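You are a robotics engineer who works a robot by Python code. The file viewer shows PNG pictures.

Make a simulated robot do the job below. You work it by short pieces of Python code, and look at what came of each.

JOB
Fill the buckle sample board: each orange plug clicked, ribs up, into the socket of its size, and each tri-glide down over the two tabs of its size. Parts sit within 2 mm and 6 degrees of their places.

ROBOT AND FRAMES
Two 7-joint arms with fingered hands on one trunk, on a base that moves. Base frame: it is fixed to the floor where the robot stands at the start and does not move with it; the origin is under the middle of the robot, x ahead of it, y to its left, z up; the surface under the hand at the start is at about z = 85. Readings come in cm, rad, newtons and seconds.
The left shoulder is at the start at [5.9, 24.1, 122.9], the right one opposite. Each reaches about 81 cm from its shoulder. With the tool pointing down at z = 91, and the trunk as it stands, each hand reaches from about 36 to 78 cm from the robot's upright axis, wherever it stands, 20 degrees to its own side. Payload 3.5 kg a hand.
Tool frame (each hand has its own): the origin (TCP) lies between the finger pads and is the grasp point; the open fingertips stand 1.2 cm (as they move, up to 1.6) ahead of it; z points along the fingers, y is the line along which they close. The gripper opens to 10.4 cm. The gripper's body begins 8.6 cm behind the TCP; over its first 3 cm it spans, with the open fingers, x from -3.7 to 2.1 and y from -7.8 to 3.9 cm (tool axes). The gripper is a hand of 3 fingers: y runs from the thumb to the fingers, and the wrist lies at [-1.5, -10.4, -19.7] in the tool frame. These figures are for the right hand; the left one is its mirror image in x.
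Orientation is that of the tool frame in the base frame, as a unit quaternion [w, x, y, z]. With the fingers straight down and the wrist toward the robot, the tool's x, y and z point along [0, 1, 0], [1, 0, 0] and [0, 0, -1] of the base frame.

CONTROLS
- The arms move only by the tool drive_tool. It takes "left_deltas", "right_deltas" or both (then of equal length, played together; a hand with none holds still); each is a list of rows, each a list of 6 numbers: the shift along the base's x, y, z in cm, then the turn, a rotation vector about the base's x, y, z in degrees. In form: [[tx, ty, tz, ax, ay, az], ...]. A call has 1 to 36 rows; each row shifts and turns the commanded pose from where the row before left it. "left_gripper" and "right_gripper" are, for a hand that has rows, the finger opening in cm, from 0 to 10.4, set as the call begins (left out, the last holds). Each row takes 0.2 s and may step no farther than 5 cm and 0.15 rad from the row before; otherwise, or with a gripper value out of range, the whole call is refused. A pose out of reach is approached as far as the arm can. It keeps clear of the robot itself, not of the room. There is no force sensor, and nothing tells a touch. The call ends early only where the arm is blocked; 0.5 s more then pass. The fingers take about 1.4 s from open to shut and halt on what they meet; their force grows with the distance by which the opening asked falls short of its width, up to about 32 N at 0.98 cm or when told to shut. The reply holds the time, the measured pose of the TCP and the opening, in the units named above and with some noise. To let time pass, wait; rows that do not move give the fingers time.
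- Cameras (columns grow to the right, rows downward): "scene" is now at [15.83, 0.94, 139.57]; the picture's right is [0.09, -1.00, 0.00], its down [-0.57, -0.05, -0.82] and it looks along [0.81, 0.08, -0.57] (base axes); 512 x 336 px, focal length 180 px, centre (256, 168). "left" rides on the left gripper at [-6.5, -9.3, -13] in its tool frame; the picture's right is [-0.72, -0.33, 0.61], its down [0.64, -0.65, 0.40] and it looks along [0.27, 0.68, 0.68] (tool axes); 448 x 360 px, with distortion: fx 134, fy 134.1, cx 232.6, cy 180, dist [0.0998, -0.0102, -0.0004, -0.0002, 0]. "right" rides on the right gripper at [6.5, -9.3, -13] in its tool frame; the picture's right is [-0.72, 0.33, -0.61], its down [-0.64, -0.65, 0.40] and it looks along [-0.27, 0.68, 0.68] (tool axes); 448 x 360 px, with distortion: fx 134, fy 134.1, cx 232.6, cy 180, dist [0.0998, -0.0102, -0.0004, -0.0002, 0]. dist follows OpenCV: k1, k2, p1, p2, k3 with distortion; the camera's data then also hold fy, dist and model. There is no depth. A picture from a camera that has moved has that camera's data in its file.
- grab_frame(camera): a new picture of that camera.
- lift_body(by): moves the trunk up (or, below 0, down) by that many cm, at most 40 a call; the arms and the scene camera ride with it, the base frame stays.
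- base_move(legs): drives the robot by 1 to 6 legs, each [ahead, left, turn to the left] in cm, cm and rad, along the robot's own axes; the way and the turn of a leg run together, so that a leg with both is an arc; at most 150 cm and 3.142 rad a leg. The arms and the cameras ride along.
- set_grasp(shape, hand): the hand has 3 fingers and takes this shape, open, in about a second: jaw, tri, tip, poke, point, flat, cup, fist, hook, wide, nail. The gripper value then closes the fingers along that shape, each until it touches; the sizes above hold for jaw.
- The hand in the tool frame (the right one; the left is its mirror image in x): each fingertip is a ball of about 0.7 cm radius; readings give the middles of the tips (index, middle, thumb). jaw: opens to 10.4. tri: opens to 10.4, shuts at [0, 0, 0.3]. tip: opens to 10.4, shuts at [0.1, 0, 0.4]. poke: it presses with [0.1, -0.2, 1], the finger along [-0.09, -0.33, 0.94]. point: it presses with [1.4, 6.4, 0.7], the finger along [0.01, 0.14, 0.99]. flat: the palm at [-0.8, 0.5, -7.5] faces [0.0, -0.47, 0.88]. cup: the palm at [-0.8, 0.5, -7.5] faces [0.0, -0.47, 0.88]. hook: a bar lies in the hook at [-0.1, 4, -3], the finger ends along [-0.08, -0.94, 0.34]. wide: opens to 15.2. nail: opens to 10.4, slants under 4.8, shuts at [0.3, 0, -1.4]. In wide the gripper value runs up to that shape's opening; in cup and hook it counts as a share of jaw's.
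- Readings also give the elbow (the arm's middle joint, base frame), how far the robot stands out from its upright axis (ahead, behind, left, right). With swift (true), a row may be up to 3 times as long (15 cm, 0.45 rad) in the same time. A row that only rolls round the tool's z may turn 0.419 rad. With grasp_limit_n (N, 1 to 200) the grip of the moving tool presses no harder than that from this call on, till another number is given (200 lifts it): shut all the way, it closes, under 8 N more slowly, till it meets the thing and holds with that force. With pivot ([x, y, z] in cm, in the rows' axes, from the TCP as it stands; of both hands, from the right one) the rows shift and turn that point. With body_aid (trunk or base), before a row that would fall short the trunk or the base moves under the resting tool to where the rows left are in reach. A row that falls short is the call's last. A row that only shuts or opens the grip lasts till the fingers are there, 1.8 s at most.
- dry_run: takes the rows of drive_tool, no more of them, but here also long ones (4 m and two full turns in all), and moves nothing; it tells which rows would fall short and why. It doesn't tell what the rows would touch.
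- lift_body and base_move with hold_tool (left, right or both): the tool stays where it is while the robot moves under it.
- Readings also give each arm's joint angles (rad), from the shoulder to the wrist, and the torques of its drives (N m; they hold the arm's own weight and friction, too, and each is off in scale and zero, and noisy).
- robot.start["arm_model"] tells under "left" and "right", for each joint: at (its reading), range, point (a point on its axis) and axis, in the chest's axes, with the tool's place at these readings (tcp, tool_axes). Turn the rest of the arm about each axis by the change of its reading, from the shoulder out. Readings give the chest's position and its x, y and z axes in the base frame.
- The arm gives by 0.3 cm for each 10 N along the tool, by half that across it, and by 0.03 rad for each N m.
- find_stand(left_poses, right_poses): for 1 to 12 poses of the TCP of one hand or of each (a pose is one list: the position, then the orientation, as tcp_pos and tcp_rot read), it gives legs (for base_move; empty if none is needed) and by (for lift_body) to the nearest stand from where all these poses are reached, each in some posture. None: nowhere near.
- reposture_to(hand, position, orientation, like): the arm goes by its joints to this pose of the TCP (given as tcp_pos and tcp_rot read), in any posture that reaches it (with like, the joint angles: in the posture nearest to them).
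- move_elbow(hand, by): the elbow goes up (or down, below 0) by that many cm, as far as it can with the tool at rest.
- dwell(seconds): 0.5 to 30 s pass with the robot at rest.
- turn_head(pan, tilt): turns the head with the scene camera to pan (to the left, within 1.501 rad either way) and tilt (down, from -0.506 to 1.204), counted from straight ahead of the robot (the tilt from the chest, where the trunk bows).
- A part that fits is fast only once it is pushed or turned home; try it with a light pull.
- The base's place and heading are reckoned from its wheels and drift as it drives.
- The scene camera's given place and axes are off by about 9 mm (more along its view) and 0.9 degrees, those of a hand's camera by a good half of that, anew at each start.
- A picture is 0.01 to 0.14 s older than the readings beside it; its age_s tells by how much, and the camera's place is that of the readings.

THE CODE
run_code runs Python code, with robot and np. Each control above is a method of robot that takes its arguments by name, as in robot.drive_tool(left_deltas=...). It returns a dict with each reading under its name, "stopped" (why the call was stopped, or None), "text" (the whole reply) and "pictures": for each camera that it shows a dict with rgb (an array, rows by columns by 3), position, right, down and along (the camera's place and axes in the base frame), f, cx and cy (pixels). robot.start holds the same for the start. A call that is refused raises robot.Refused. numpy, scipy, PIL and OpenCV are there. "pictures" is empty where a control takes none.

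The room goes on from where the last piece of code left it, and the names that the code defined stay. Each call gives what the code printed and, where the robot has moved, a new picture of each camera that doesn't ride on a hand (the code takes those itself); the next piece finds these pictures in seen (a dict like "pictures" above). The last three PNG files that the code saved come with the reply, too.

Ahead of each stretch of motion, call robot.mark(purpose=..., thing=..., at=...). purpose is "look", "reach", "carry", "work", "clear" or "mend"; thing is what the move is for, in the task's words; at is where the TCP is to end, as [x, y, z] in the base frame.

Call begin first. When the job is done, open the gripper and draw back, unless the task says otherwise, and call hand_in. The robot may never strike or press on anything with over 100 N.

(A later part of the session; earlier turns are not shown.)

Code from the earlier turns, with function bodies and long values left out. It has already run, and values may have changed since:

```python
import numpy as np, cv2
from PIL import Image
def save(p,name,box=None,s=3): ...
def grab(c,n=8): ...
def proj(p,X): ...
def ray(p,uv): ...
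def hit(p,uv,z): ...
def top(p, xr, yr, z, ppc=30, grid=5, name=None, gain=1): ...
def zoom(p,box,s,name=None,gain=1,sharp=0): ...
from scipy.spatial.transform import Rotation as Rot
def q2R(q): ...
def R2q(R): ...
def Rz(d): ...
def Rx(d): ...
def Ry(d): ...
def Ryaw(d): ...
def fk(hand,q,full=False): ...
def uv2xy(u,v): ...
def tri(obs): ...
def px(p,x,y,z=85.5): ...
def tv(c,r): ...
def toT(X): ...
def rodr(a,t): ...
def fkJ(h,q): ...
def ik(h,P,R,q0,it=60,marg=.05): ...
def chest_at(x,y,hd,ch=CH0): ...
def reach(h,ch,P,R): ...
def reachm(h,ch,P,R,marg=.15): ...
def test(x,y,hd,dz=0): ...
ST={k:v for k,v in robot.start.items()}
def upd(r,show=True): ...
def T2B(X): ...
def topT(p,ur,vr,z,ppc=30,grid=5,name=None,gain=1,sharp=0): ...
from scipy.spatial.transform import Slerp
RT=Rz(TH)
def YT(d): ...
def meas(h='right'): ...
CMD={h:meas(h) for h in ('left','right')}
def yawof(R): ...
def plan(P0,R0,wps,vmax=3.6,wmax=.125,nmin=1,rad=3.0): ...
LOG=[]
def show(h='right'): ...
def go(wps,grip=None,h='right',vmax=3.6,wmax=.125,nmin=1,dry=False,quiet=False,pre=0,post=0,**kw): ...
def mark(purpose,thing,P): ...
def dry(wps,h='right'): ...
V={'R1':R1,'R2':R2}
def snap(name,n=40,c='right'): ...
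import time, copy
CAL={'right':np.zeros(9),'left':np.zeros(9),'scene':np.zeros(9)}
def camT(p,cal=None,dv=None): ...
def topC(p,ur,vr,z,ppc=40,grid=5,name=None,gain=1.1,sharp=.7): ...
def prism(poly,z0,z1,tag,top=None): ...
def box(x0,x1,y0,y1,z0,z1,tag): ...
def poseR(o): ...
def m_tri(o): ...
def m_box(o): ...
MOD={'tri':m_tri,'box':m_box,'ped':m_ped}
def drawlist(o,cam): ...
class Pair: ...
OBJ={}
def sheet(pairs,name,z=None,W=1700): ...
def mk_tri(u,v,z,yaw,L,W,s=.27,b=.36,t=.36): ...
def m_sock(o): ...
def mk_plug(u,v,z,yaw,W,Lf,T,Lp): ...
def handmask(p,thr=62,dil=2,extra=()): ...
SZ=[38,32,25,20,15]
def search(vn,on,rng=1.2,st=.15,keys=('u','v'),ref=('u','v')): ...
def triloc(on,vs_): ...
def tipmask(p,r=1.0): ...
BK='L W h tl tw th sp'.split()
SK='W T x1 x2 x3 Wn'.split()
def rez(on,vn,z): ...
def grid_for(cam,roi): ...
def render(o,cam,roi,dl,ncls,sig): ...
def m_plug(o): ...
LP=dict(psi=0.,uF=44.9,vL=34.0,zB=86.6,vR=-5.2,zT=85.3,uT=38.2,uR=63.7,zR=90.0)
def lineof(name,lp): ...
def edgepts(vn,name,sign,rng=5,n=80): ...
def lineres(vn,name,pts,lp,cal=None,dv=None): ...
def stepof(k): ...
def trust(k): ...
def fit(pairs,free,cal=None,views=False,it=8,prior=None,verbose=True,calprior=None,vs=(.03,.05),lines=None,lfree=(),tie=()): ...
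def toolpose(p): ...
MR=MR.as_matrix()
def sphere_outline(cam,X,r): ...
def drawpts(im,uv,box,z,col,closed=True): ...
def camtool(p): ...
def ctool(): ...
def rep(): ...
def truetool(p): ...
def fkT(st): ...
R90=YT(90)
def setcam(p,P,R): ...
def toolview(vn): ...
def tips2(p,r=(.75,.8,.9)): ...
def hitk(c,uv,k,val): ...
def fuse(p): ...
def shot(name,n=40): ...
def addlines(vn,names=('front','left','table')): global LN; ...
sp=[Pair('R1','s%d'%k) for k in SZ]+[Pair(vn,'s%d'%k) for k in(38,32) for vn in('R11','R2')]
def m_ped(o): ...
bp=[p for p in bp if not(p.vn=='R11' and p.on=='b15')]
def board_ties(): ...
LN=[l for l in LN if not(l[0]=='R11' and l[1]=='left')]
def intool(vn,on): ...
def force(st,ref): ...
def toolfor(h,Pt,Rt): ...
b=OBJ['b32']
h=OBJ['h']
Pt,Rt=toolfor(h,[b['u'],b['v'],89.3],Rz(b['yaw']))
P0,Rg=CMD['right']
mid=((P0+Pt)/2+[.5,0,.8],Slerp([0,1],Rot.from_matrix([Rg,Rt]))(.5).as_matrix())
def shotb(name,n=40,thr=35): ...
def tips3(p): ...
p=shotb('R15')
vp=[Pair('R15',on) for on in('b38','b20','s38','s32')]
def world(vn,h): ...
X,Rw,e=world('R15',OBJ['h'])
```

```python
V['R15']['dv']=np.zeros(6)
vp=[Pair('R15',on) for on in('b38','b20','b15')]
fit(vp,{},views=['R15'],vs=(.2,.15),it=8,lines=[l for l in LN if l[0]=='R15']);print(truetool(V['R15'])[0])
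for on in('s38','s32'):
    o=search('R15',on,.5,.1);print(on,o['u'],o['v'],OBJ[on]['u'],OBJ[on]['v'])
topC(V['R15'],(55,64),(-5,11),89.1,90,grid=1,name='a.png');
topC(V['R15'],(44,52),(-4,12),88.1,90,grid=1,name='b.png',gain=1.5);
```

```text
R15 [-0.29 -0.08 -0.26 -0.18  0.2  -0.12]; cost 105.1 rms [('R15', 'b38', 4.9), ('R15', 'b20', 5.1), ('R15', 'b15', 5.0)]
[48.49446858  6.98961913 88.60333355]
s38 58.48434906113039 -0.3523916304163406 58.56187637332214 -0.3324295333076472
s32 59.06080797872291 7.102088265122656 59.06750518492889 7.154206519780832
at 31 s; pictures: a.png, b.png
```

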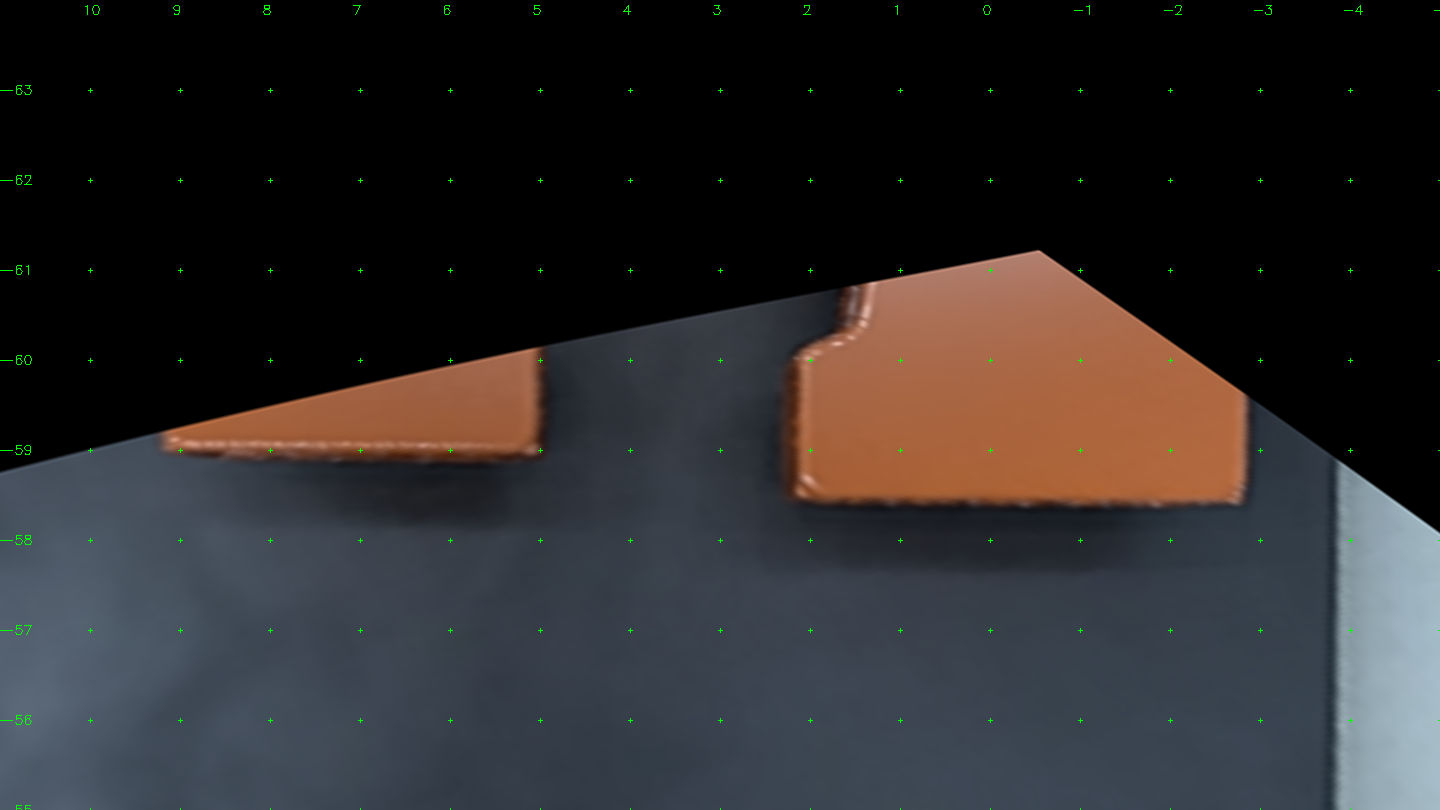

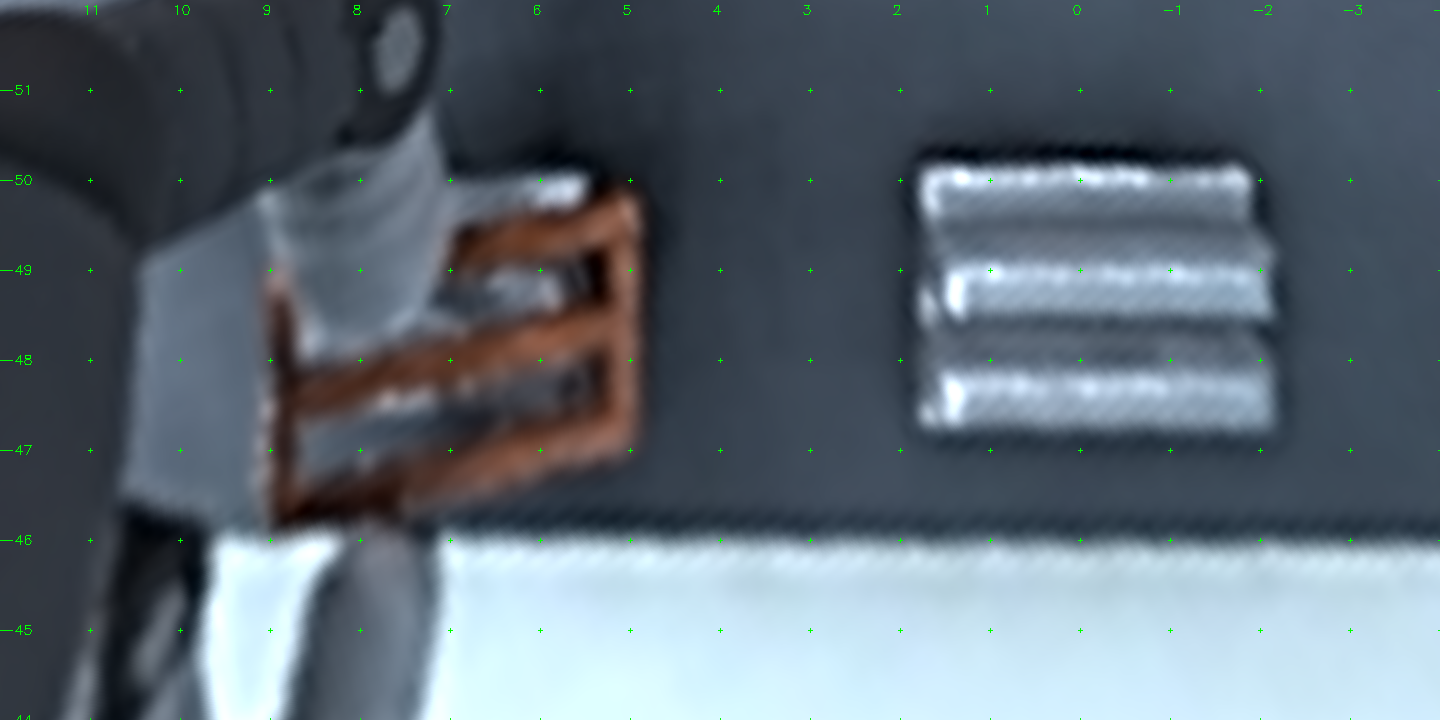

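```python
def poseR(o):
    R=Rz(o.get('yaw',0))@Ry(o.get('pitch',0))@Rx(o.get('roll',0))
    return o['dR']@R if 'dR' in o else R
def posecols(pr,o,cam):
    cols=[]
    for k in 'uvz':
        a=dict(o);b=dict(o);a[k]+=.004;b[k]-=.004;cols.append((pr.res(a,cam)-pr.res(b,cam))/.008)
    for ax in np.eye(3):
        a=dict(o,dR=rodr(ax,.002));b=dict(o,dR=rodr(ax,-.002));cols.append((pr.res(a,cam)-pr.res(b,cam))/.004*np.pi/180)
    return np.array(cols).T
def skew(a): return np.array([[0,-a[2],a[1]],[a[2],0,-a[0]],[-a[1],a[0],0]])
def fit(pairs,free,cal=None,views=False,it=8,prior=None,verbose=True,calprior=None,vs=(.03,.05),lines=None,lfree=(),tie=()):
    idx={};n=0
    for on,ks in free.items():
        for k in ks: idx[(on,k)]=n;n+=1
    if cal: c0=n;n+=9
    vidx={};lines=lines or []
    if views:
        for vn in [pr.vn for pr in pairs]+[l[0] for l in lines]:
            if vn not in vidx and (views is True or vn in views): vidx[vn]=n;n+=6;V[vn].setdefault('dv',np.zeros(6))
    lidx={k:n+i for i,k in enumerate(lfree)};n+=len(lfree)
    for k in range(it):
        H=np.zeros((n,n));g=np.zeros(n);tot=0
        for pr in pairs:
            o=OBJ[pr.on];p=V[pr.vn];cam=camT(p);pr.setup(o,cam);r=pr.res(o,cam);pr.rms=25*np.sqrt(np.mean(r**2))/pr.w;tot+=r@r
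            cols=[];ii=[];JP=posecols(pr,o,cam)
            for kk in free.get(pr.on,[]):
                if kk in('u','v','z'): c=JP[:,'uvz'.index(kk)]
                elif kk=='yaw': c=JP[:,5]
                elif kk=='pitch': c=JP[:,3:]@Rz(o['yaw'])[:,1]
                elif kk=='roll': c=JP[:,3:]@poseR(o)[:,0]
                else:
                    h=.004;a=dict(o);b=dict(o);a[kk]+=h;b[kk]-=h;c=(pr.res(a,cam)-pr.res(b,cam))/(2*h)
                cols.append(c);ii.append(idx[(pr.on,kk)])
            usec=cal==p['cam']
            if usec or pr.vn in vidx:
                Rc=np.array([cam['right'],cam['down'],cam['along']]).T;d=np.array([o[k] for k in 'uvz'])-cam['position']
                JC=np.c_[-JP[:,:3]@Rc,(JP[:,:3]@skew(d)*np.pi/180-JP[:,3:])@Rc]
                for j in range(9 if usec else 6):
                    if j<6: J=JC[:,j]
                    else:
                        d=np.zeros(9);d[j]=.03;J=(pr.res(o,camT(p,CAL[p['cam']]+d))-pr.res(o,camT(p,CAL[p['cam']]-d)))/.06
                    if usec: cols.append(J);ii.append(c0+j)
                    if pr.vn in vidx and j<6: cols.append(J);ii.append(vidx[pr.vn]+j)
            if cols:
                J=np.array(cols).T;H[np.ix_(ii,ii)]+=J.T@J;g[ii]+=J.T@r
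        lr=[]
        for vn,nm,pts in lines:
            w=1/.4;cm=V[vn]['cam'];r=lineres(vn,nm,pts,LP)*w;cols=[];ii=[];tot+=r@r;lr.append(round(float(np.sqrt(np.mean(r**2))/w),2))
            for kk,i in lidx.items():
                a=dict(LP);a[kk]+=1e-4;cols.append((lineres(vn,nm,pts,a)*w-r)/1e-4);ii.append(i)
            for j in range(9):
                d=np.zeros(9);d[j]=1e-4;J=(lineres(vn,nm,pts,LP,CAL[cm]+d)*w-r)/1e-4
                if cal==cm: cols.append(J);ii.append(c0+j)
                if vn in vidx and j<6: cols.append(J);ii.append(vidx[vn]+j)
            if cols: J=np.array(cols).T;H[np.ix_(ii,ii)]+=J.T@J;g[ii]+=J.T@r
        for key,(m,sd) in (prior or {}).items():
            if key in idx: i=idx[key];H[i,i]+=1/sd**2;g[i]+=(OBJ[key[0]][key[1]]-m)/sd**2
        for terms,m,sd in tie:
            J=np.zeros(n);r=-m
            for (on,kk),c in terms.items():
                r+=c*(LP[kk] if on=='LP' else OBJ[on][kk])
                i=lidx.get(kk) if on=='LP' else idx.get((on,kk))
                if i is not None: J[i]=c
            H+=np.outer(J,J)/sd**2;g+=J*r/sd**2
        if cal:
            cm,sd=calprior if calprior else (np.zeros(9),np.array([.35]*3+[.4]*3+[.5,.5,.3]))
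            H[c0:c0+9,c0:c0+9]+=np.diag(1/sd**2);g[c0:c0+9]+=(CAL[cal]-cm)/sd**2
        for vn,i in vidx.items():
            sd=np.array([vs[0]]*3+[vs[1]]*3);H[i:i+6,i:i+6]+=np.diag(1/sd**2);g[i:i+6]+=V[vn]['dv']/sd**2
        Dm=np.full(n,1e-3)
        for (on,kk),i in idx.items(): Dm[i]=1/(trust(kk)*4)**2
        dx=-np.linalg.solve(H+np.diag(Dm),g)
        s=min([1]+[trust(kk)/max(abs(dx[i]),1e-9) for (on,kk),i in idx.items()]);dx*=s
        for (on,kk),i in idx.items(): OBJ[on][kk]=float(OBJ[on][kk]+dx[i])
        if cal: CAL[cal]=CAL[cal]+dx[c0:c0+9]
        for vn,i in vidx.items(): V[vn]['dv']=V[vn]['dv']+dx[i:i+6]
        for kk,i in lidx.items(): LP[kk]=float(LP[kk]+dx[i])
    sd=np.sqrt(np.diag(np.linalg.inv(H+1e-6*np.eye(n))))
    if verbose:
        for on,ks in free.items(): print(on,' '.join('%s=%.2f(%.2f)'%(k,OBJ[on][k],sd[idx[(on,k)]]) for k in (ks if verbose==1 else ks[:5])))
        if cal: print('cal',np.round(CAL[cal],3),np.round(sd[c0:c0+9],2),'in tool',np.round(MR@CAL[cal][:3],2))
        if lidx: print({k:(round(LP[k],2),round(float(sd[i]),2)) for k,i in lidx.items()})
        if lr: print('lines',lr)
        for vn in vidx: print(vn,np.round(V[vn]['dv'],2),end='; ')
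        print('cost %.1f'%tot,'rms',[(p.vn,p.on,round(float(p.rms),1)) for p in pairs] if len(pairs)<9 else '')
    return tot
def m_sock(o):
    W,T,x1,x2,x3,Wn,w=[o[k] for k in 'W T x1 x2 x3 Wn w'.split()];S=[];e=.09*x3
    for z0,z1,tg in((T/2-w,T/2,'u'),(-T/2,-T/2+w,'l')):
        S+=[box(0,x1-e/2,-W/2,W/2,z0,z1,tg),prism([(x1-e/2,-W/2),(x1+e/2,-Wn/2),(x1+e/2,Wn/2),(x1-e/2,W/2)],z0,z1,tg),box(x1+e/2,x2,-Wn/2,Wn/2,z0,z1,tg+'2'),prism([(x2,-Wn/2),(x3,-W/2),(x3,W/2),(x2,Wn/2)],z0,z1,tg+'3')]
    S+=[box(0,x1-e/2,g*W/2,g*(W/2-w),-T/2+w,T/2-w,'w') for g in(1,-1)]
    return S
MOD['sock']=m_sock
for k in SZ: OBJ['b%d'%k]['h']=.8
OBJ['t32b']=dict(OBJ['t32']);OBJ['t32a']=dict(OBJ['t32'],u=60.65,v=-40.55,z=85.8,yaw=44.5)
tp=[Pair(vn,on) for on,vs_ in {'p32':['R2','R3'],'p25':['R2','R3'],'t38':['R3','R4','R5'],'p38':['R3','R4'],'t25':['R4','R5'],'t20':['R4','R5'],'t32a':['R4','R5'],'t32b':['R11','R12']}.items() for vn in vs_]
bp+=[Pair('R12','b38'),Pair('R12','b32')]+[Pair('R15',on) for on in('b38','b20','b15')]
sp+=[Pair('R15','s38',pad=5,w=.5),Pair('R15','s32',pad=5,w=.5)]
free={}
for p_ in bp+sp: free[p_.on]=['u','v','z','yaw']+[k for k in {'b':BK,'s':SK}[p_.on[0]] if k!='h']
for p_ in tp: free[p_.on]=['u','v','z','yaw']+(['L','W'] if p_.on[0]=='t' else [])
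pri={(on,k):(OBJ[on][k],.1) for on in free for k in free[on][4:]}
cp=(np.zeros(9),np.array([.35]*3+[.4]*3+[.4,.4,.25]))
t0=time.time()
fit(bp+sp+tp,free,cal='right',views=True,vs=(.055,.1),it=9,prior=pri,calprior=cp,lines=LN,lfree=['psi','uF','vL','zB','uT','zT'],tie=board_ties());print(time.time()-t0)
```

```text
b38 u=48.05(0.05) v=-0.27(0.05) z=87.14(0.25) yaw=-0.28(0.09) L=3.72(0.02) W=2.96(0.01) tl=3.65(0.02) tw=0.50(0.01) th=0.86(0.01) sp=1.25(0.01)
b32 u=48.08(0.05) v=7.22(0.05) z=87.16(0.25) yaw=-0.28(0.09) L=3.22(0.03) W=2.71(0.02) tl=3.06(0.03) tw=0.44(0.02) th=0.82(0.03) sp=1.13(0.01)
b25 u=48.11(0.05) v=14.72(0.05) z=87.18(0.26) yaw=-0.28(0.09) L=2.53(0.03) W=2.31(0.02) tl=2.42(0.04) tw=0.38(0.02) th=0.83(0.03) sp=0.98(0.02)
b20 u=48.15(0.06) v=22.23(0.05) z=87.19(0.26) yaw=-0.28(0.09) L=2.02(0.03) W=2.00(0.02) tl=1.94(0.03) tw=0.34(0.02) th=0.83(0.02) sp=0.85(0.01)
b15 u=48.20(0.06) v=29.74(0.05) z=87.16(0.26) yaw=-0.28(0.09) L=1.53(0.03) W=1.68(0.02) tl=1.46(0.05) tw=0.26(0.03) th=0.83(0.04) sp=0.70(0.02)
s38 u=58.32(0.05) v=-0.33(0.05) z=88.32(0.25) yaw=-0.28(0.09) W=4.92(0.03) T=1.40(0.03) x1=1.72(0.02) x2=3.99(0.05) x3=4.41(0.03) Wn=3.70(0.04)
s32 u=58.85(0.05) v=7.16(0.05) z=88.30(0.26) yaw=-0.28(0.09) W=4.13(0.04) T=1.26(0.05) x1=1.54(0.04) x2=3.51(0.06) x3=3.94(0.05) Wn=3.04(0.06)
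s25 u=59.37(0.08) v=14.67(0.05) z=88.31(0.27) yaw=-0.28(0.09) W=3.39(0.06) T=1.00(0.09) x1=1.50(0.07) x2=2.91(0.09) x3=3.56(0.07) Wn=2.57(0.08)
s20 u=59.84(0.08) v=22.17(0.05) z=88.32(0.27) yaw=-0.28(0.09) W=2.81(0.07) T=0.90(0.09) x1=1.30(0.07) x2=2.49(0.09) x3=3.15(0.07) Wn=2.13(0.08)
s15 u=60.41(0.08) v=29.68(0.05) z=88.30(0.26) yaw=-0.28(0.09) W=2.23(0.08) T=0.80(0.09) x1=1.07(0.08) x2=2.09(0.09) x3=2.69(0.07) Wn=1.68(0.08)
p32 u=57.93(0.06) v=-21.23(0.05) z=85.88(0.26) yaw=6.05(0.18)
p25 u=50.33(0.06) v=-22.95(0.05) z=85.91(0.26) yaw=33.06(0.16)
t38 u=51.38(0.07) v=-38.55(0.05) z=86.30(0.26) yaw=-0.27(0.20) L=4.31(0.04) W=2.82(0.01)
p38 u=62.76(0.06) v=-33.02(0.05) z=86.03(0.26) yaw=50.97(0.18)
t25 u=65.47(0.07) v=-47.92(0.07) z=85.94(0.32) yaw=-42.24(0.24) L=3.01(0.04) W=2.13(0.03)
t20 u=53.49(0.21) v=-43.76(0.18) z=85.78(0.39) yaw=80.56(0.90) L=2.53(0.06) W=1.92(0.04)
t32a u=60.51(0.08) v=-40.67(0.18) z=85.56(0.35) yaw=44.38(0.69) L=3.83(0.06) W=2.62(0.05)
t32b u=54.52(0.06) v=-3.03(0.05) z=86.44(0.25) yaw=-55.81(0.25) L=3.92(0.02) W=2.65(0.01)
cal [-0.435 -0.096  0.098 -0.197 -0.002  0.294 -0.017  0.056 -0.094] [0.15 0.14 0.17 0.09 0.08 0.08 0.16 0.15 0.18] in tool [ 0.35 -0.01  0.29]
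{'psi': (-0.28, 0.09), 'uF': (44.63, 0.05), 'vL': (34.66, 0.07), 'zB': (86.5, 0.25), 'uT': (37.76, 0.06), 'zT': (85.02, 0.26)}
lines [0.04, 0.05, 0.06, 0.09, 0.11, 0.05, 0.08, 0.05, 0.21, 0.12, 0.07, 0.08, 0.07]
R1 [-0.03  0.02  0.04 -0.05  0.01  0.01]; R11 [-0.03 -0.05  0.03  0.06  0.09  0.03]; R2 [ 0.02  0.04 -0.04  0.03 -0.1   0.  ]; R12 [ 0.04  0.06 -0.04  0.02  0.    0.07]; R15 [ 0.01 -0.05 -0.03 -0.09  0.02 -0.08]; R3 [-0.04 -0.    0.03  0.04 -0.05  0.02]; R4 [ 0.01 -0.01 -0.01 -0.07  0.04  0.01]; R5 [ 0.02 -0.02  0.02  0.05 -0.02 -0.05]; cost 2172.9 rms 
33.32307767868042
at 31 s; pictures: none, as the robot has not moved
```

```python
for vn in('R13','R14','R15'):
    V[vn]['mask']=handmask(V[vn],thr=35,extra=tips3(V[vn]));toolview(vn)
for vn,ro,z in(('R13h',0,.65),('R14h',17,.6),('R15h',38,.25)):
    OBJ['h'].update(u=-.55,v=-.1,z=z,yaw=-90,pitch=0,roll=ro,lw=.1)
    fit([Pair(vn,'h')],{'h':['u','z']},it=4,verbose=False)
    fit([Pair(vn,'h')],{'h':['u','v','z','yaw','pitch','roll']},it=8,prior={('h','v'):(-.11,.06),('h','pitch'):(0,3)})
X,Rw,e=world('R15',OBJ['h']);print(np.round(X,2),np.round(e,1),truetool(V['R15'])[0],CMD['right'][0])
h=OBJ['h'];print('low rail inner',X+Rw@[0,-(h['L']/2-h['s']),0],'high',X+Rw@[0,(h['L']/2-h['s']),0], {k:round(OBJ['b32'][k],2) for k in 'u v z tl th'.split()})
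def overlay(vn,ons,box,z,gain=1.5):
    p=V[vn];cam=camT(p);box=np.array(box);im=zoom(p,box,z,None,gain,1).copy()
    for o,col in ons:
        o=OBJ[o] if isinstance(o,str) else o
        S=MOD[o['m']](o);R=poseR(o);T=np.array([o[k] for k in 'uvz'])
        for i,fi,c in drawlist(o,cam)[0]: drawpts(im,proj(cam,S[i][0][S[i][1][fi]]@R.T+T),box,z,col)
    return im
def asworld(vn,h):
    X,Rw,e=world(vn,h);o=dict(h);o.update(u=X[0],v=X[1],z=X[2],yaw=e[0],pitch=e[1],roll=e[2]);return o
bx=(205,180,260,228)
Image.fromarray(np.hstack([zoom(V['R15'],bx,15,None,1.8,1),overlay('R15',[('b32',(0,255,255)),(asworld('R15',h),(0,255,0))],bx,15,1.8)])).save('a.png')
```

```text
h u=-0.42(0.08) v=-0.11(0.06) z=0.50(0.10) yaw=-85.73(2.42) pitch=0.88(1.98) roll=-6.00(2.97)
cost 28.2 rms [('R13h', 'h', 3.9)]
h u=-0.65(0.04) v=-0.10(0.06) z=0.55(0.09) yaw=-90.46(1.29) pitch=-0.29(1.41) roll=19.13(2.36)
cost 15.6 rms [('R14h', 'h', 2.4)]
h u=-0.47(0.07) v=-0.11(0.06) z=0.13(0.11) yaw=-89.11(1.69) pitch=0.27(1.93) roll=38.84(3.39)
cost 16.8 rms [('R15h', 'h', 2.6)]
[48.36  6.8  88.78] [-0.8  1.1 21.9] [48.25956941  7.21723464 88.51690854] [48.2225663   7.44904293 88.50140466]
low rail inner [48.32338782  5.20472463 88.14089804] high [48.38950459  8.39574567 89.42161402] {'u': 48.08, 'v': 7.22, 'z': 87.16, 'tl': 3.06, 'th': 0.82}
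at 31 s; pictures: a.png
```

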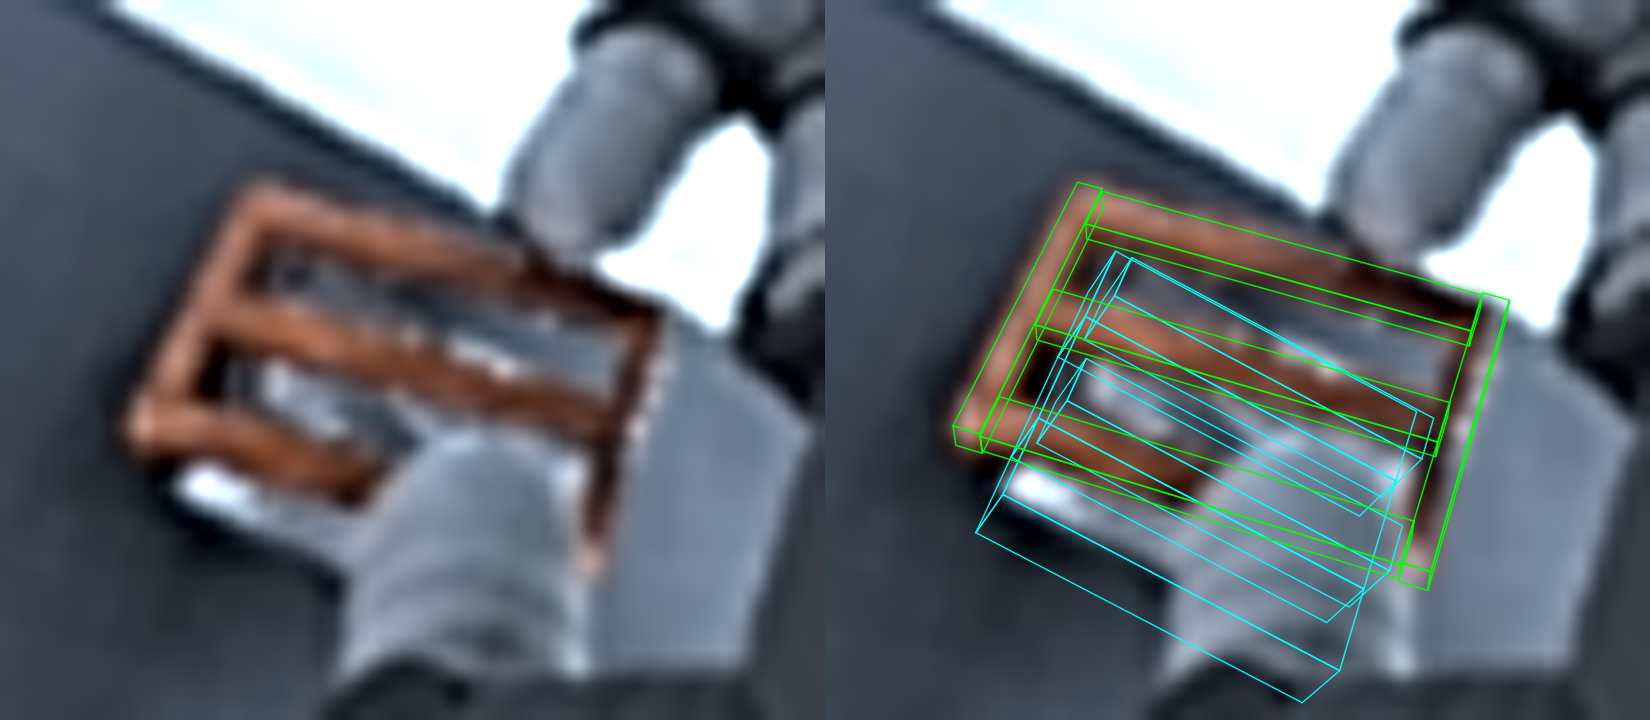

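```python
def rowsgo(ds,grip=None,h='right',**kw):
    P,R=CMD[h];rows=[]
    for d in ds:
        d=np.r_[d,np.zeros(6-len(d))];rows.append([*(RT@d[:3]),*(RT@d[3:])]);P=P+d[:3];R=Rot.from_rotvec(d[3:],degrees=True).as_matrix()@R
    a={h+'_deltas':np.array(rows).tolist()}
    if grip is not None: a[h+'_gripper']=float(grip)
    r=robot.drive_tool(**a,**kw);upd(r,False);CMD[h]=(P,R);LOG.append((CMD[h],dict(ST)));show(h)
    if r['stopped']: print(r['text'])
rowsgo([[-.29,.3,0],[0,0,-.25],[0,0,-.55],[0,0,-.45]],grasp_limit_n=2);rep();print(force(ST,V['R15']['st']))
p=shotb('R16');zoom(p,(190,155,280,250),12,'b.png',1.6,1);
```

```text
t 32.5 stop None P [48.01  7.79 87.34] yaw 178.3 err [0.08 0.04 0.09] [ 0.1  0.1 -0.1] open 2.09
   cam-tool [47.8   7.7  87.41] err [-0.13 -0.05  0.16] [0.12 0.03 0.12] tips [0.34, 1.73, -1.43] [0.22, -1.98, -1.54] tq [13.48, 0.65, 5.75, 2.66, 0.85, -0.4, -0.16]
[ 1.8  0.3 -0.4]
at 32 s; pictures: scene, b.png
```

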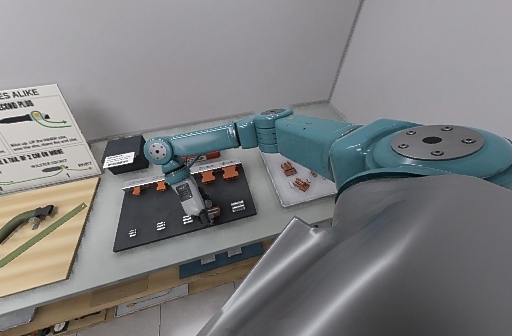

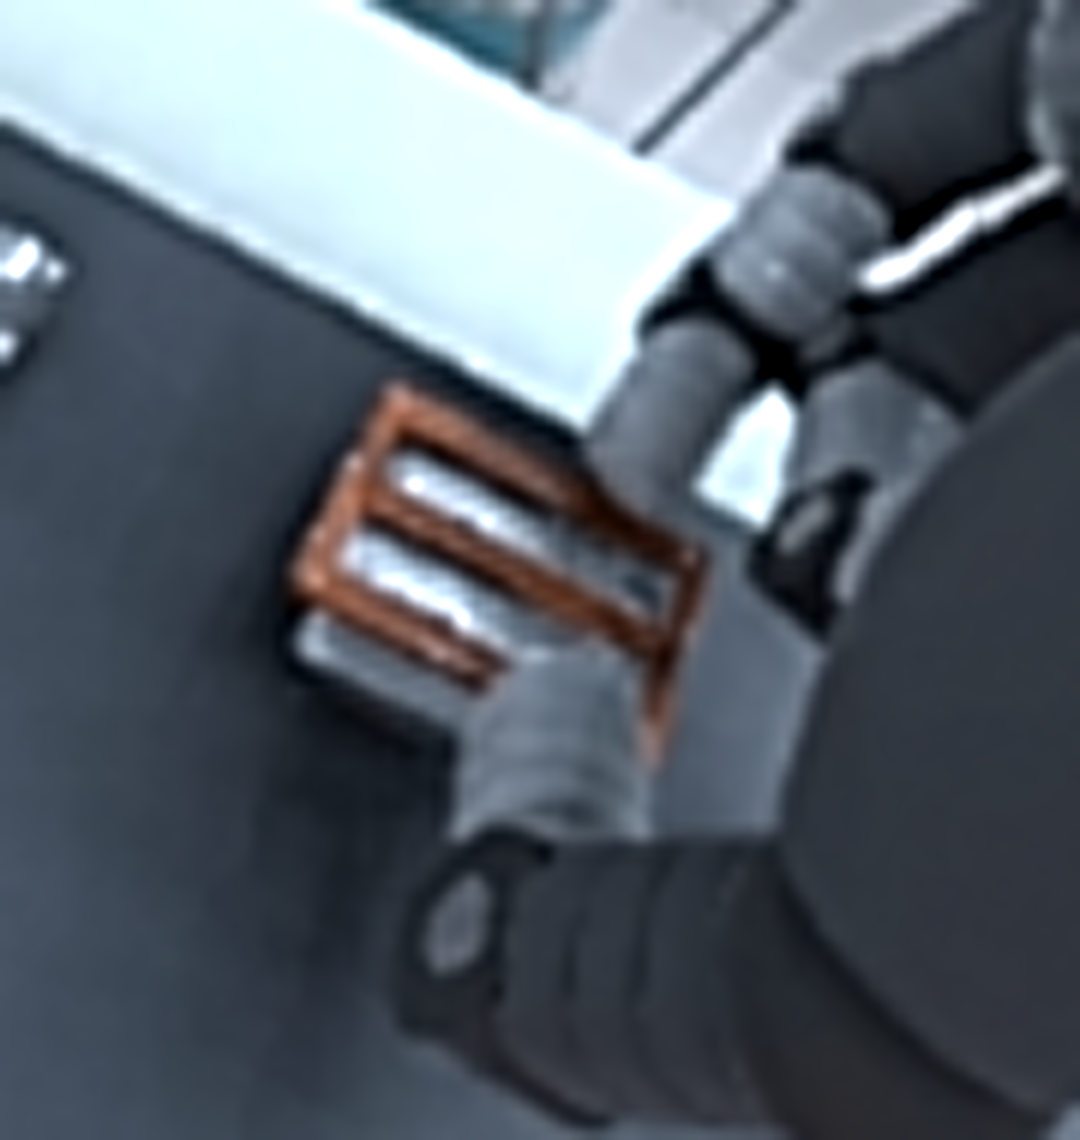

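```python
def locate(vn,ons,names=('front','table'),vs=(.1,.12)):
    import io,contextlib
    with contextlib.redirect_stdout(io.StringIO()): addlines(vn,names)
    prs_=[Pair(vn,on,**(dict(pad=5,w=.5) if on[0]=='s' else {})) for on in ons]
    fit(prs_,{},views=[vn],vs=vs,it=7,lines=[l for l in LN if l[0]==vn])
    P,R=truetool(V[vn]);print('tool',np.round(P,2),'minus cmd',np.round(P-V[vn]['cmd'][0],2));return prs_
locate('R16',['b38','b20','b15','s38','s32'])
OBJ['h'].update(roll=17,z=.6,u=-.45)
fit([Pair('R16h','h')],{'h':['u','z']},it=4,verbose=False)
fit([Pair('R16h','h')],{'h':['u','v','z','yaw','pitch','roll']},it=8,prior={('h','v'):(-.12,.06),('h','pitch'):(0,4)})
X,Rw,e=world('R16',OBJ['h']);print(np.round(X,2),np.round(e,1))
bx=(205,180,260,228);h=OBJ['h']
Image.fromarray(np.hstack([zoom(V['R16'],bx,15,None,1.8,1),overlay('R16',[('b32',(0,255,255)),(asworld('R16',h),(0,255,0))],bx,15,1.8)])).save('a.png')
```

```text
lines [0.07, 0.07]
R16 [ 0.01 -0.07 -0.   -0.13 -0.   -0.04]; cost 159.0 rms [('R16', 'b38', 5.1), ('R16', 'b20', 5.8), ('R16', 'b15', 4.3), ('R16', 's38', 2.0), ('R16', 's32', 2.5)]
tool [47.88  7.72 87.36] minus cmd [-0.05 -0.03  0.11]
h u=-0.68(0.04) v=-0.12(0.06) z=0.39(0.10) yaw=-87.62(1.67) pitch=1.08(1.86) roll=13.37(2.81)
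cost 15.9 rms [('R16h', 'h', 2.5)]
[47.99  7.18 87.94] [ 0.4  2.3 -3.5]
at 32 s; pictures: a.png
```

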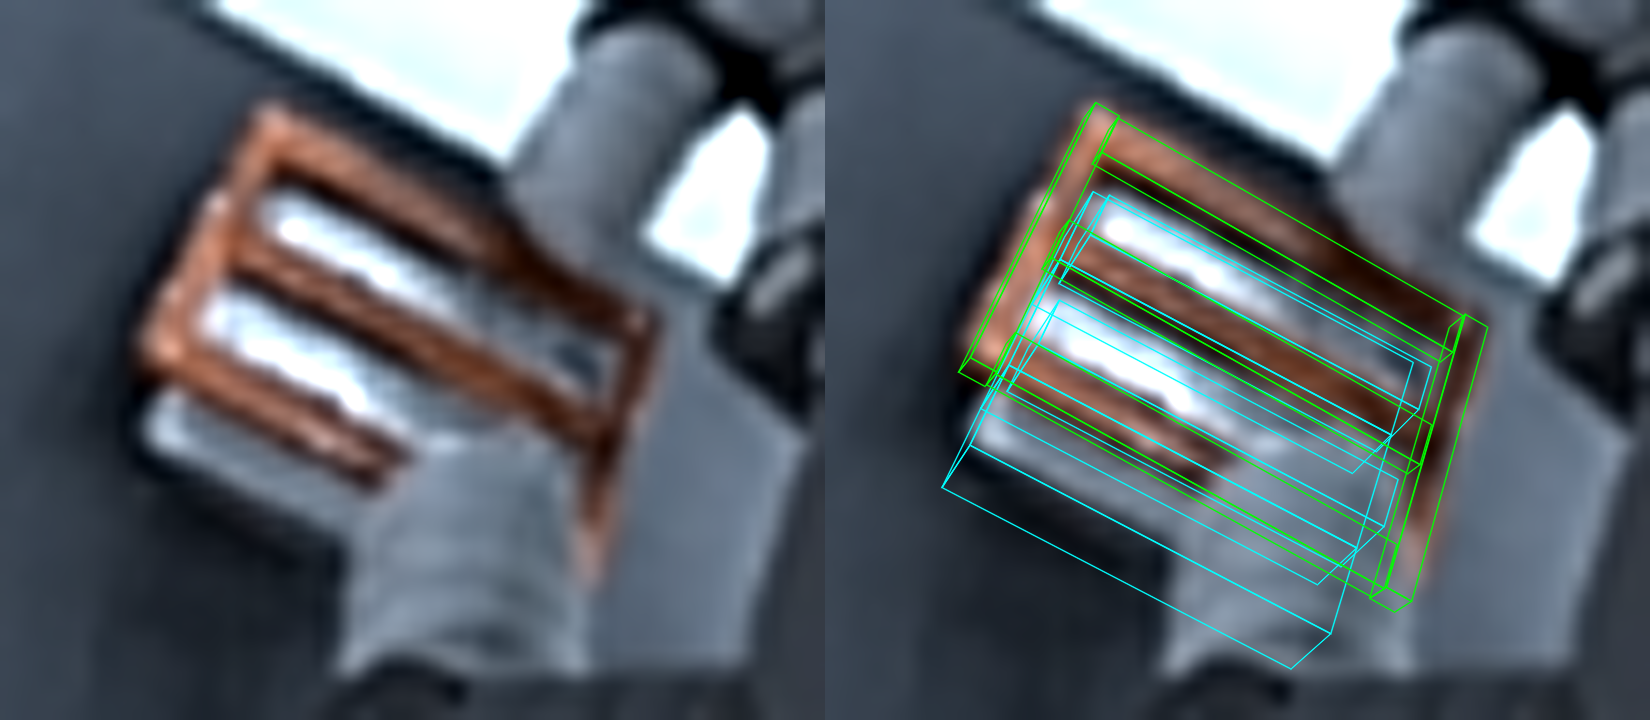

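```python
def rectov(vn,b,z,half=2.6,ppc=150,gain=1.7,lines=True):
    o=OBJ[b];ur=(o['u']-half,o['u']+half);vr=(o['v']-half,o['v']+half)
    im=topC(V[vn],ur,vr,z,ppc,grid=0,gain=gain,sharp=1.2)
    def P(u,v): return (int((vr[1]-v)*ppc),int((ur[1]-u)*ppc))
    if lines:
        for s in(1,-1): cv2.rectangle(im,P(o['u']+s*o['sp']/2+o['tw']/2,o['v']+o['tl']/2),P(o['u']+s*o['sp']/2-o['tw']/2,o['v']-o['tl']/2),(0,255,255),1)
    return im
zt=OBJ['b32']['z']+OBJ['b32']['th']
Image.fromarray(np.hstack([rectov('R16','b32',zt),rectov('R16','b38',zt+.03)])).save('a.png')
S=grab('scene',10);zoom(S,(190,190,250,235),18,'b.png',1.5,0);
```

```text
at 32 s; pictures: a.png, b.png
```

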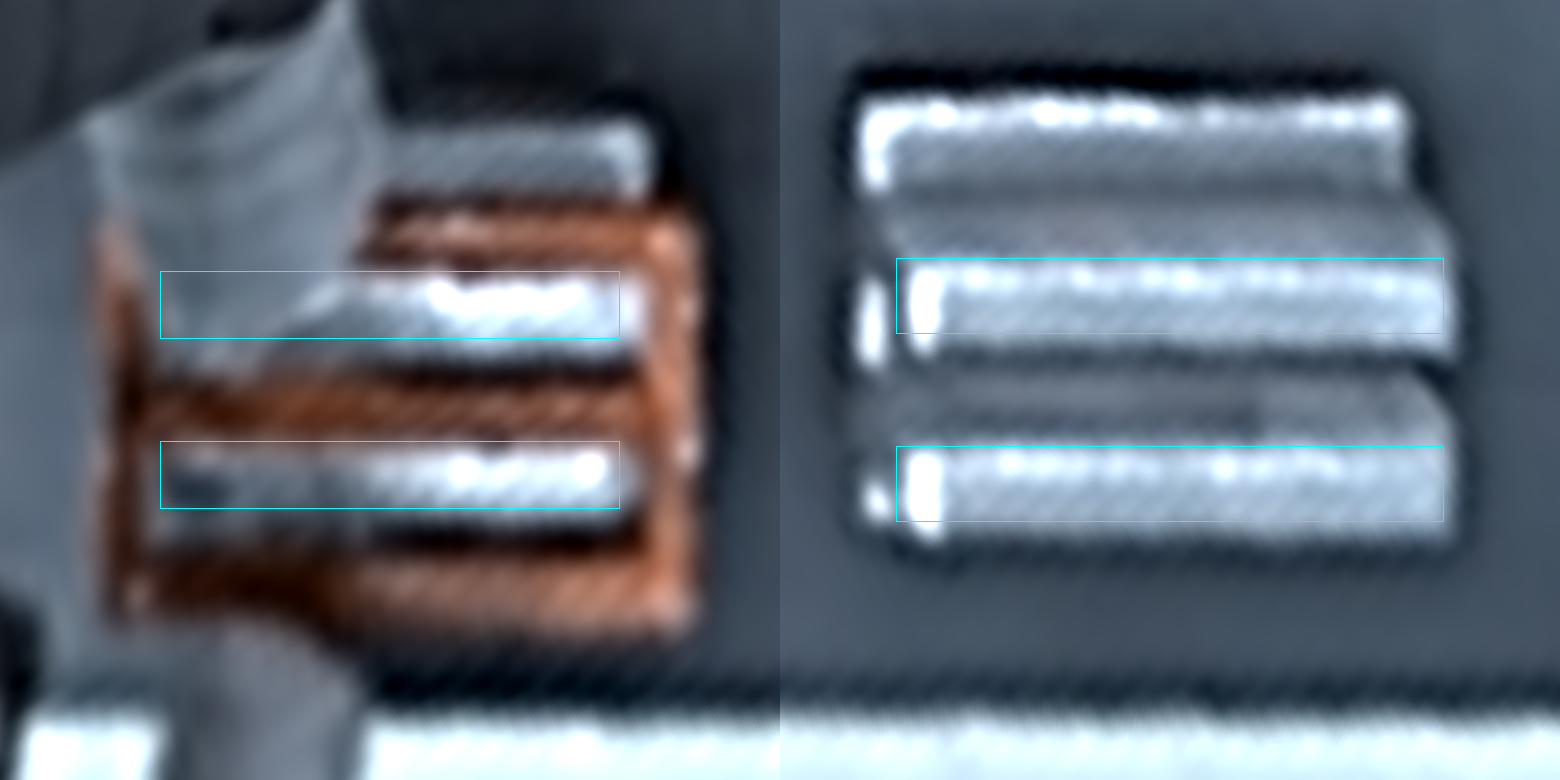

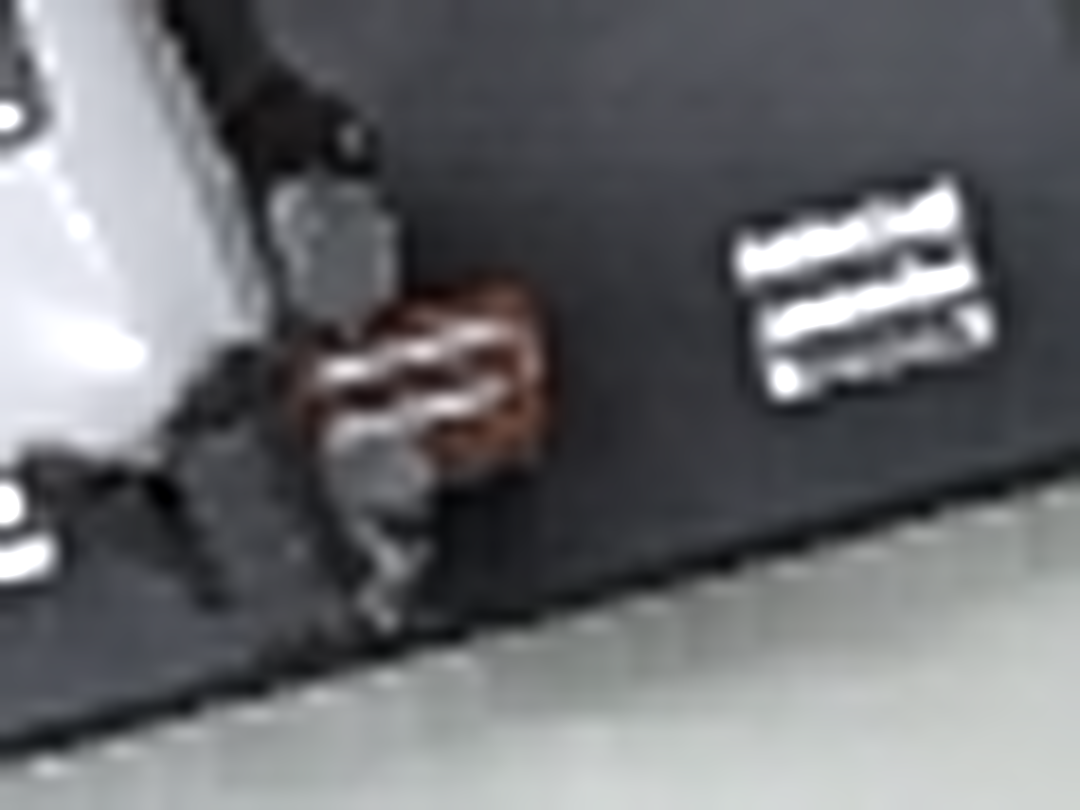

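```python
rowsgo([[.1,0.02,-.05],[0,0,-.3],[0,0,-.3]]);rep();print(force(ST,V['R15']['st']))
p=shotb('R17');locate('R17',['b38','b20','b15','s38','s32'])
fit([Pair('R17h','h')],{'h':['u','z']},it=5,verbose=False)
fit([Pair('R17h','h')],{'h':['u','v','z','yaw','pitch','roll']},it=8,prior={('h','v'):(-.12,.06),('h','pitch'):(0,4)})
X,Rw,e=world('R17',OBJ['h']);print(np.round(X,2),np.round(e,1))
Image.fromarray(np.hstack([zoom(V['R17'],bx,15,None,1.8,1),rectov('R17','b32',zt)[:720]])).save('a.png')
```

```text
t 33.5 stop None P [48.11  7.69 86.65] yaw 178.3 err [ 0.07 -0.08  0.05] [ 0.1  0.1 -0.1] open 2.14
   cam-tool [47.95  7.6  86.74] err [-0.09 -0.17  0.14] [0.02 0.08 0.08] tips [0.34, 1.73, -1.43] [0.22, -1.98, -1.54] tq [13.6, 0.42, 5.35, 2.3, 0.26, -0.23, -0.25]
[ 0.3 -0.3  1.7]
lines [0.07, 0.06]
R17 [ 0.02 -0.06 -0.04 -0.17  0.01 -0.07]; cost 178.5 rms [('R17', 'b38', 5.2), ('R17', 'b20', 6.8), ('R17', 'b15', 4.2), ('R17', 's38', 2.1), ('R17', 's32', 2.6)]
tool [48.03  7.65 86.71] minus cmd [ 0.   -0.12  0.11]
h u=-0.72(0.05) v=-0.11(0.06) z=0.63(0.10) yaw=-87.76(2.03) pitch=-0.32(2.89) roll=9.73(3.47)
cost 16.8 rms [('R17h', 'h', 2.6)]
[48.14  7.14 87.51] [ 0.6  0.9 -7.1]
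at 34 s; pictures: scene, a.png
```

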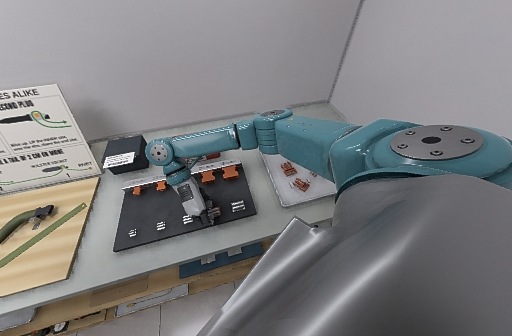

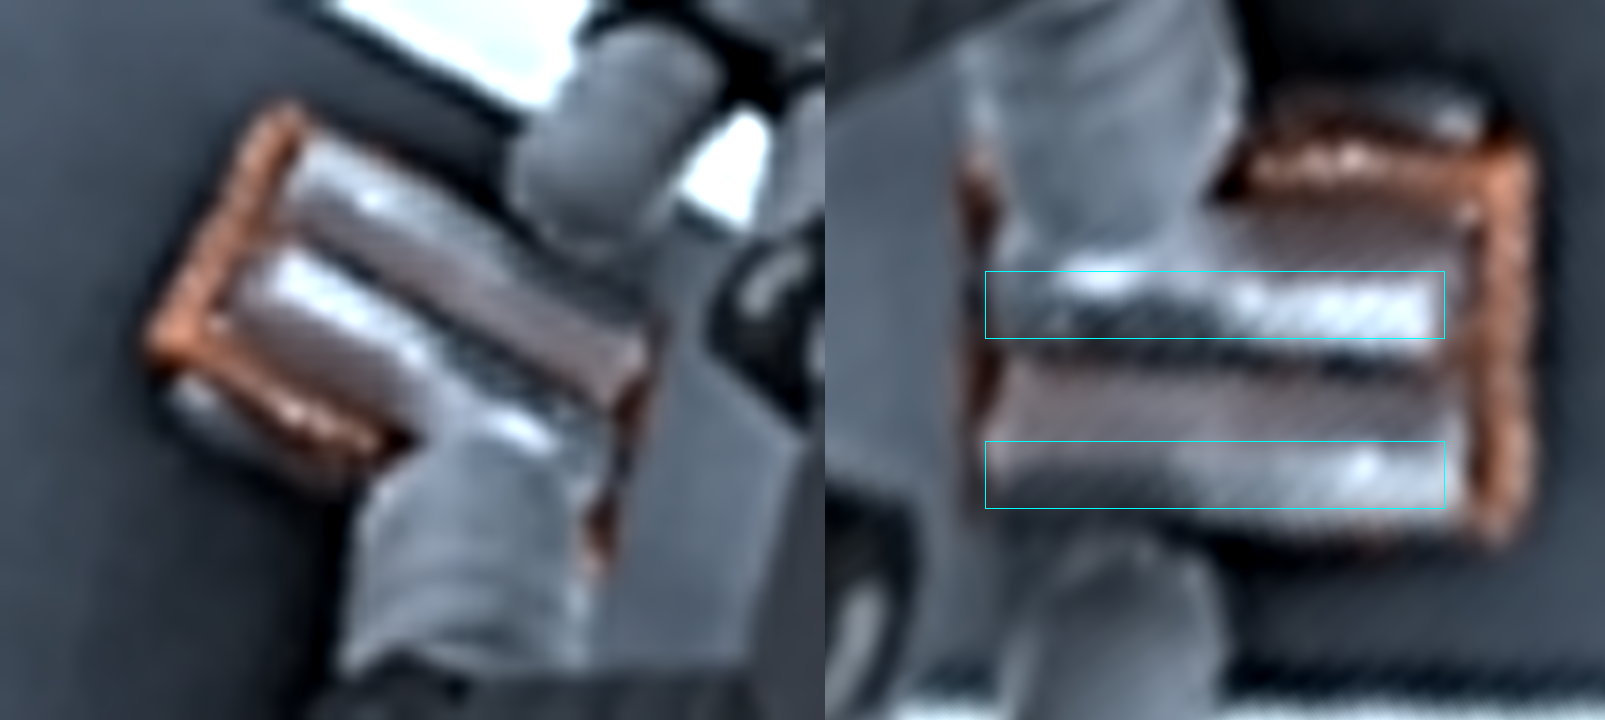

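```python
P0,Rc=CMD['right']
mark('clear','32 mm tri-glide',P0+[0,0,3])
rowsgo([[0,0,0]],grip=3.4,grasp_limit_n=200)
o=OBJ['t38'];Rg=YT(o['yaw']+90);G=np.array([o['u'],o['v'],0])-Rg@[.15,-.03,0]
mark('reach','38 mm tri-glide',[G[0],G[1],84.9])
w=[(P0+[0,0,2.2],Rc),([50,0,91],Slerp([0,1],Rot.from_matrix([Rc,Rg]))(.2).as_matrix()),([52,-30,90],YT(97)),([G[0],G[1],86.6],Rg)]
dry(w)
go(w,grip=4.75,vmax=3.8,wmax=.14,post=1);rep()
p=shotb('R18',thr=62);zoom(p,(0,0,448,360),3,'a.png',1.1,.7);zoom(p,(170,150,290,270),10,'b.png',1.2,1);
```

```text
t 34.7 stop None P [48.11  7.7  86.6 ] yaw 178.3 err [ 0.08 -0.07 -0.  ] [ 0.1  0.1 -0.1] open 3.4
every row is in reach
right fingertips at the last pose, as now bent (base frame): [[60.2, -18.0, 88.0], [62.1, -20.3, 91.4], [61.7, -22.6, 88.1]]
t 38.1 stop None P [ 51.65 -38.59  86.48] yaw 89.7 err [ 0.12 -0.08 -0.12] [ 0.1 -0.  -0. ] open 4.8
   cam-tool [ 51.55 -38.61  86.48] err [ 0.02 -0.09 -0.12] [ 0.14  0.05 -0.07] tips [0.1, 3.16, -1.43] [0.12, -3.18, -1.31] tq [-0.75, 5.78, 5.01, 0.43, 0.26, -0.27, -0.12]
at 38 s; pictures: scene, a.png, b.png
```

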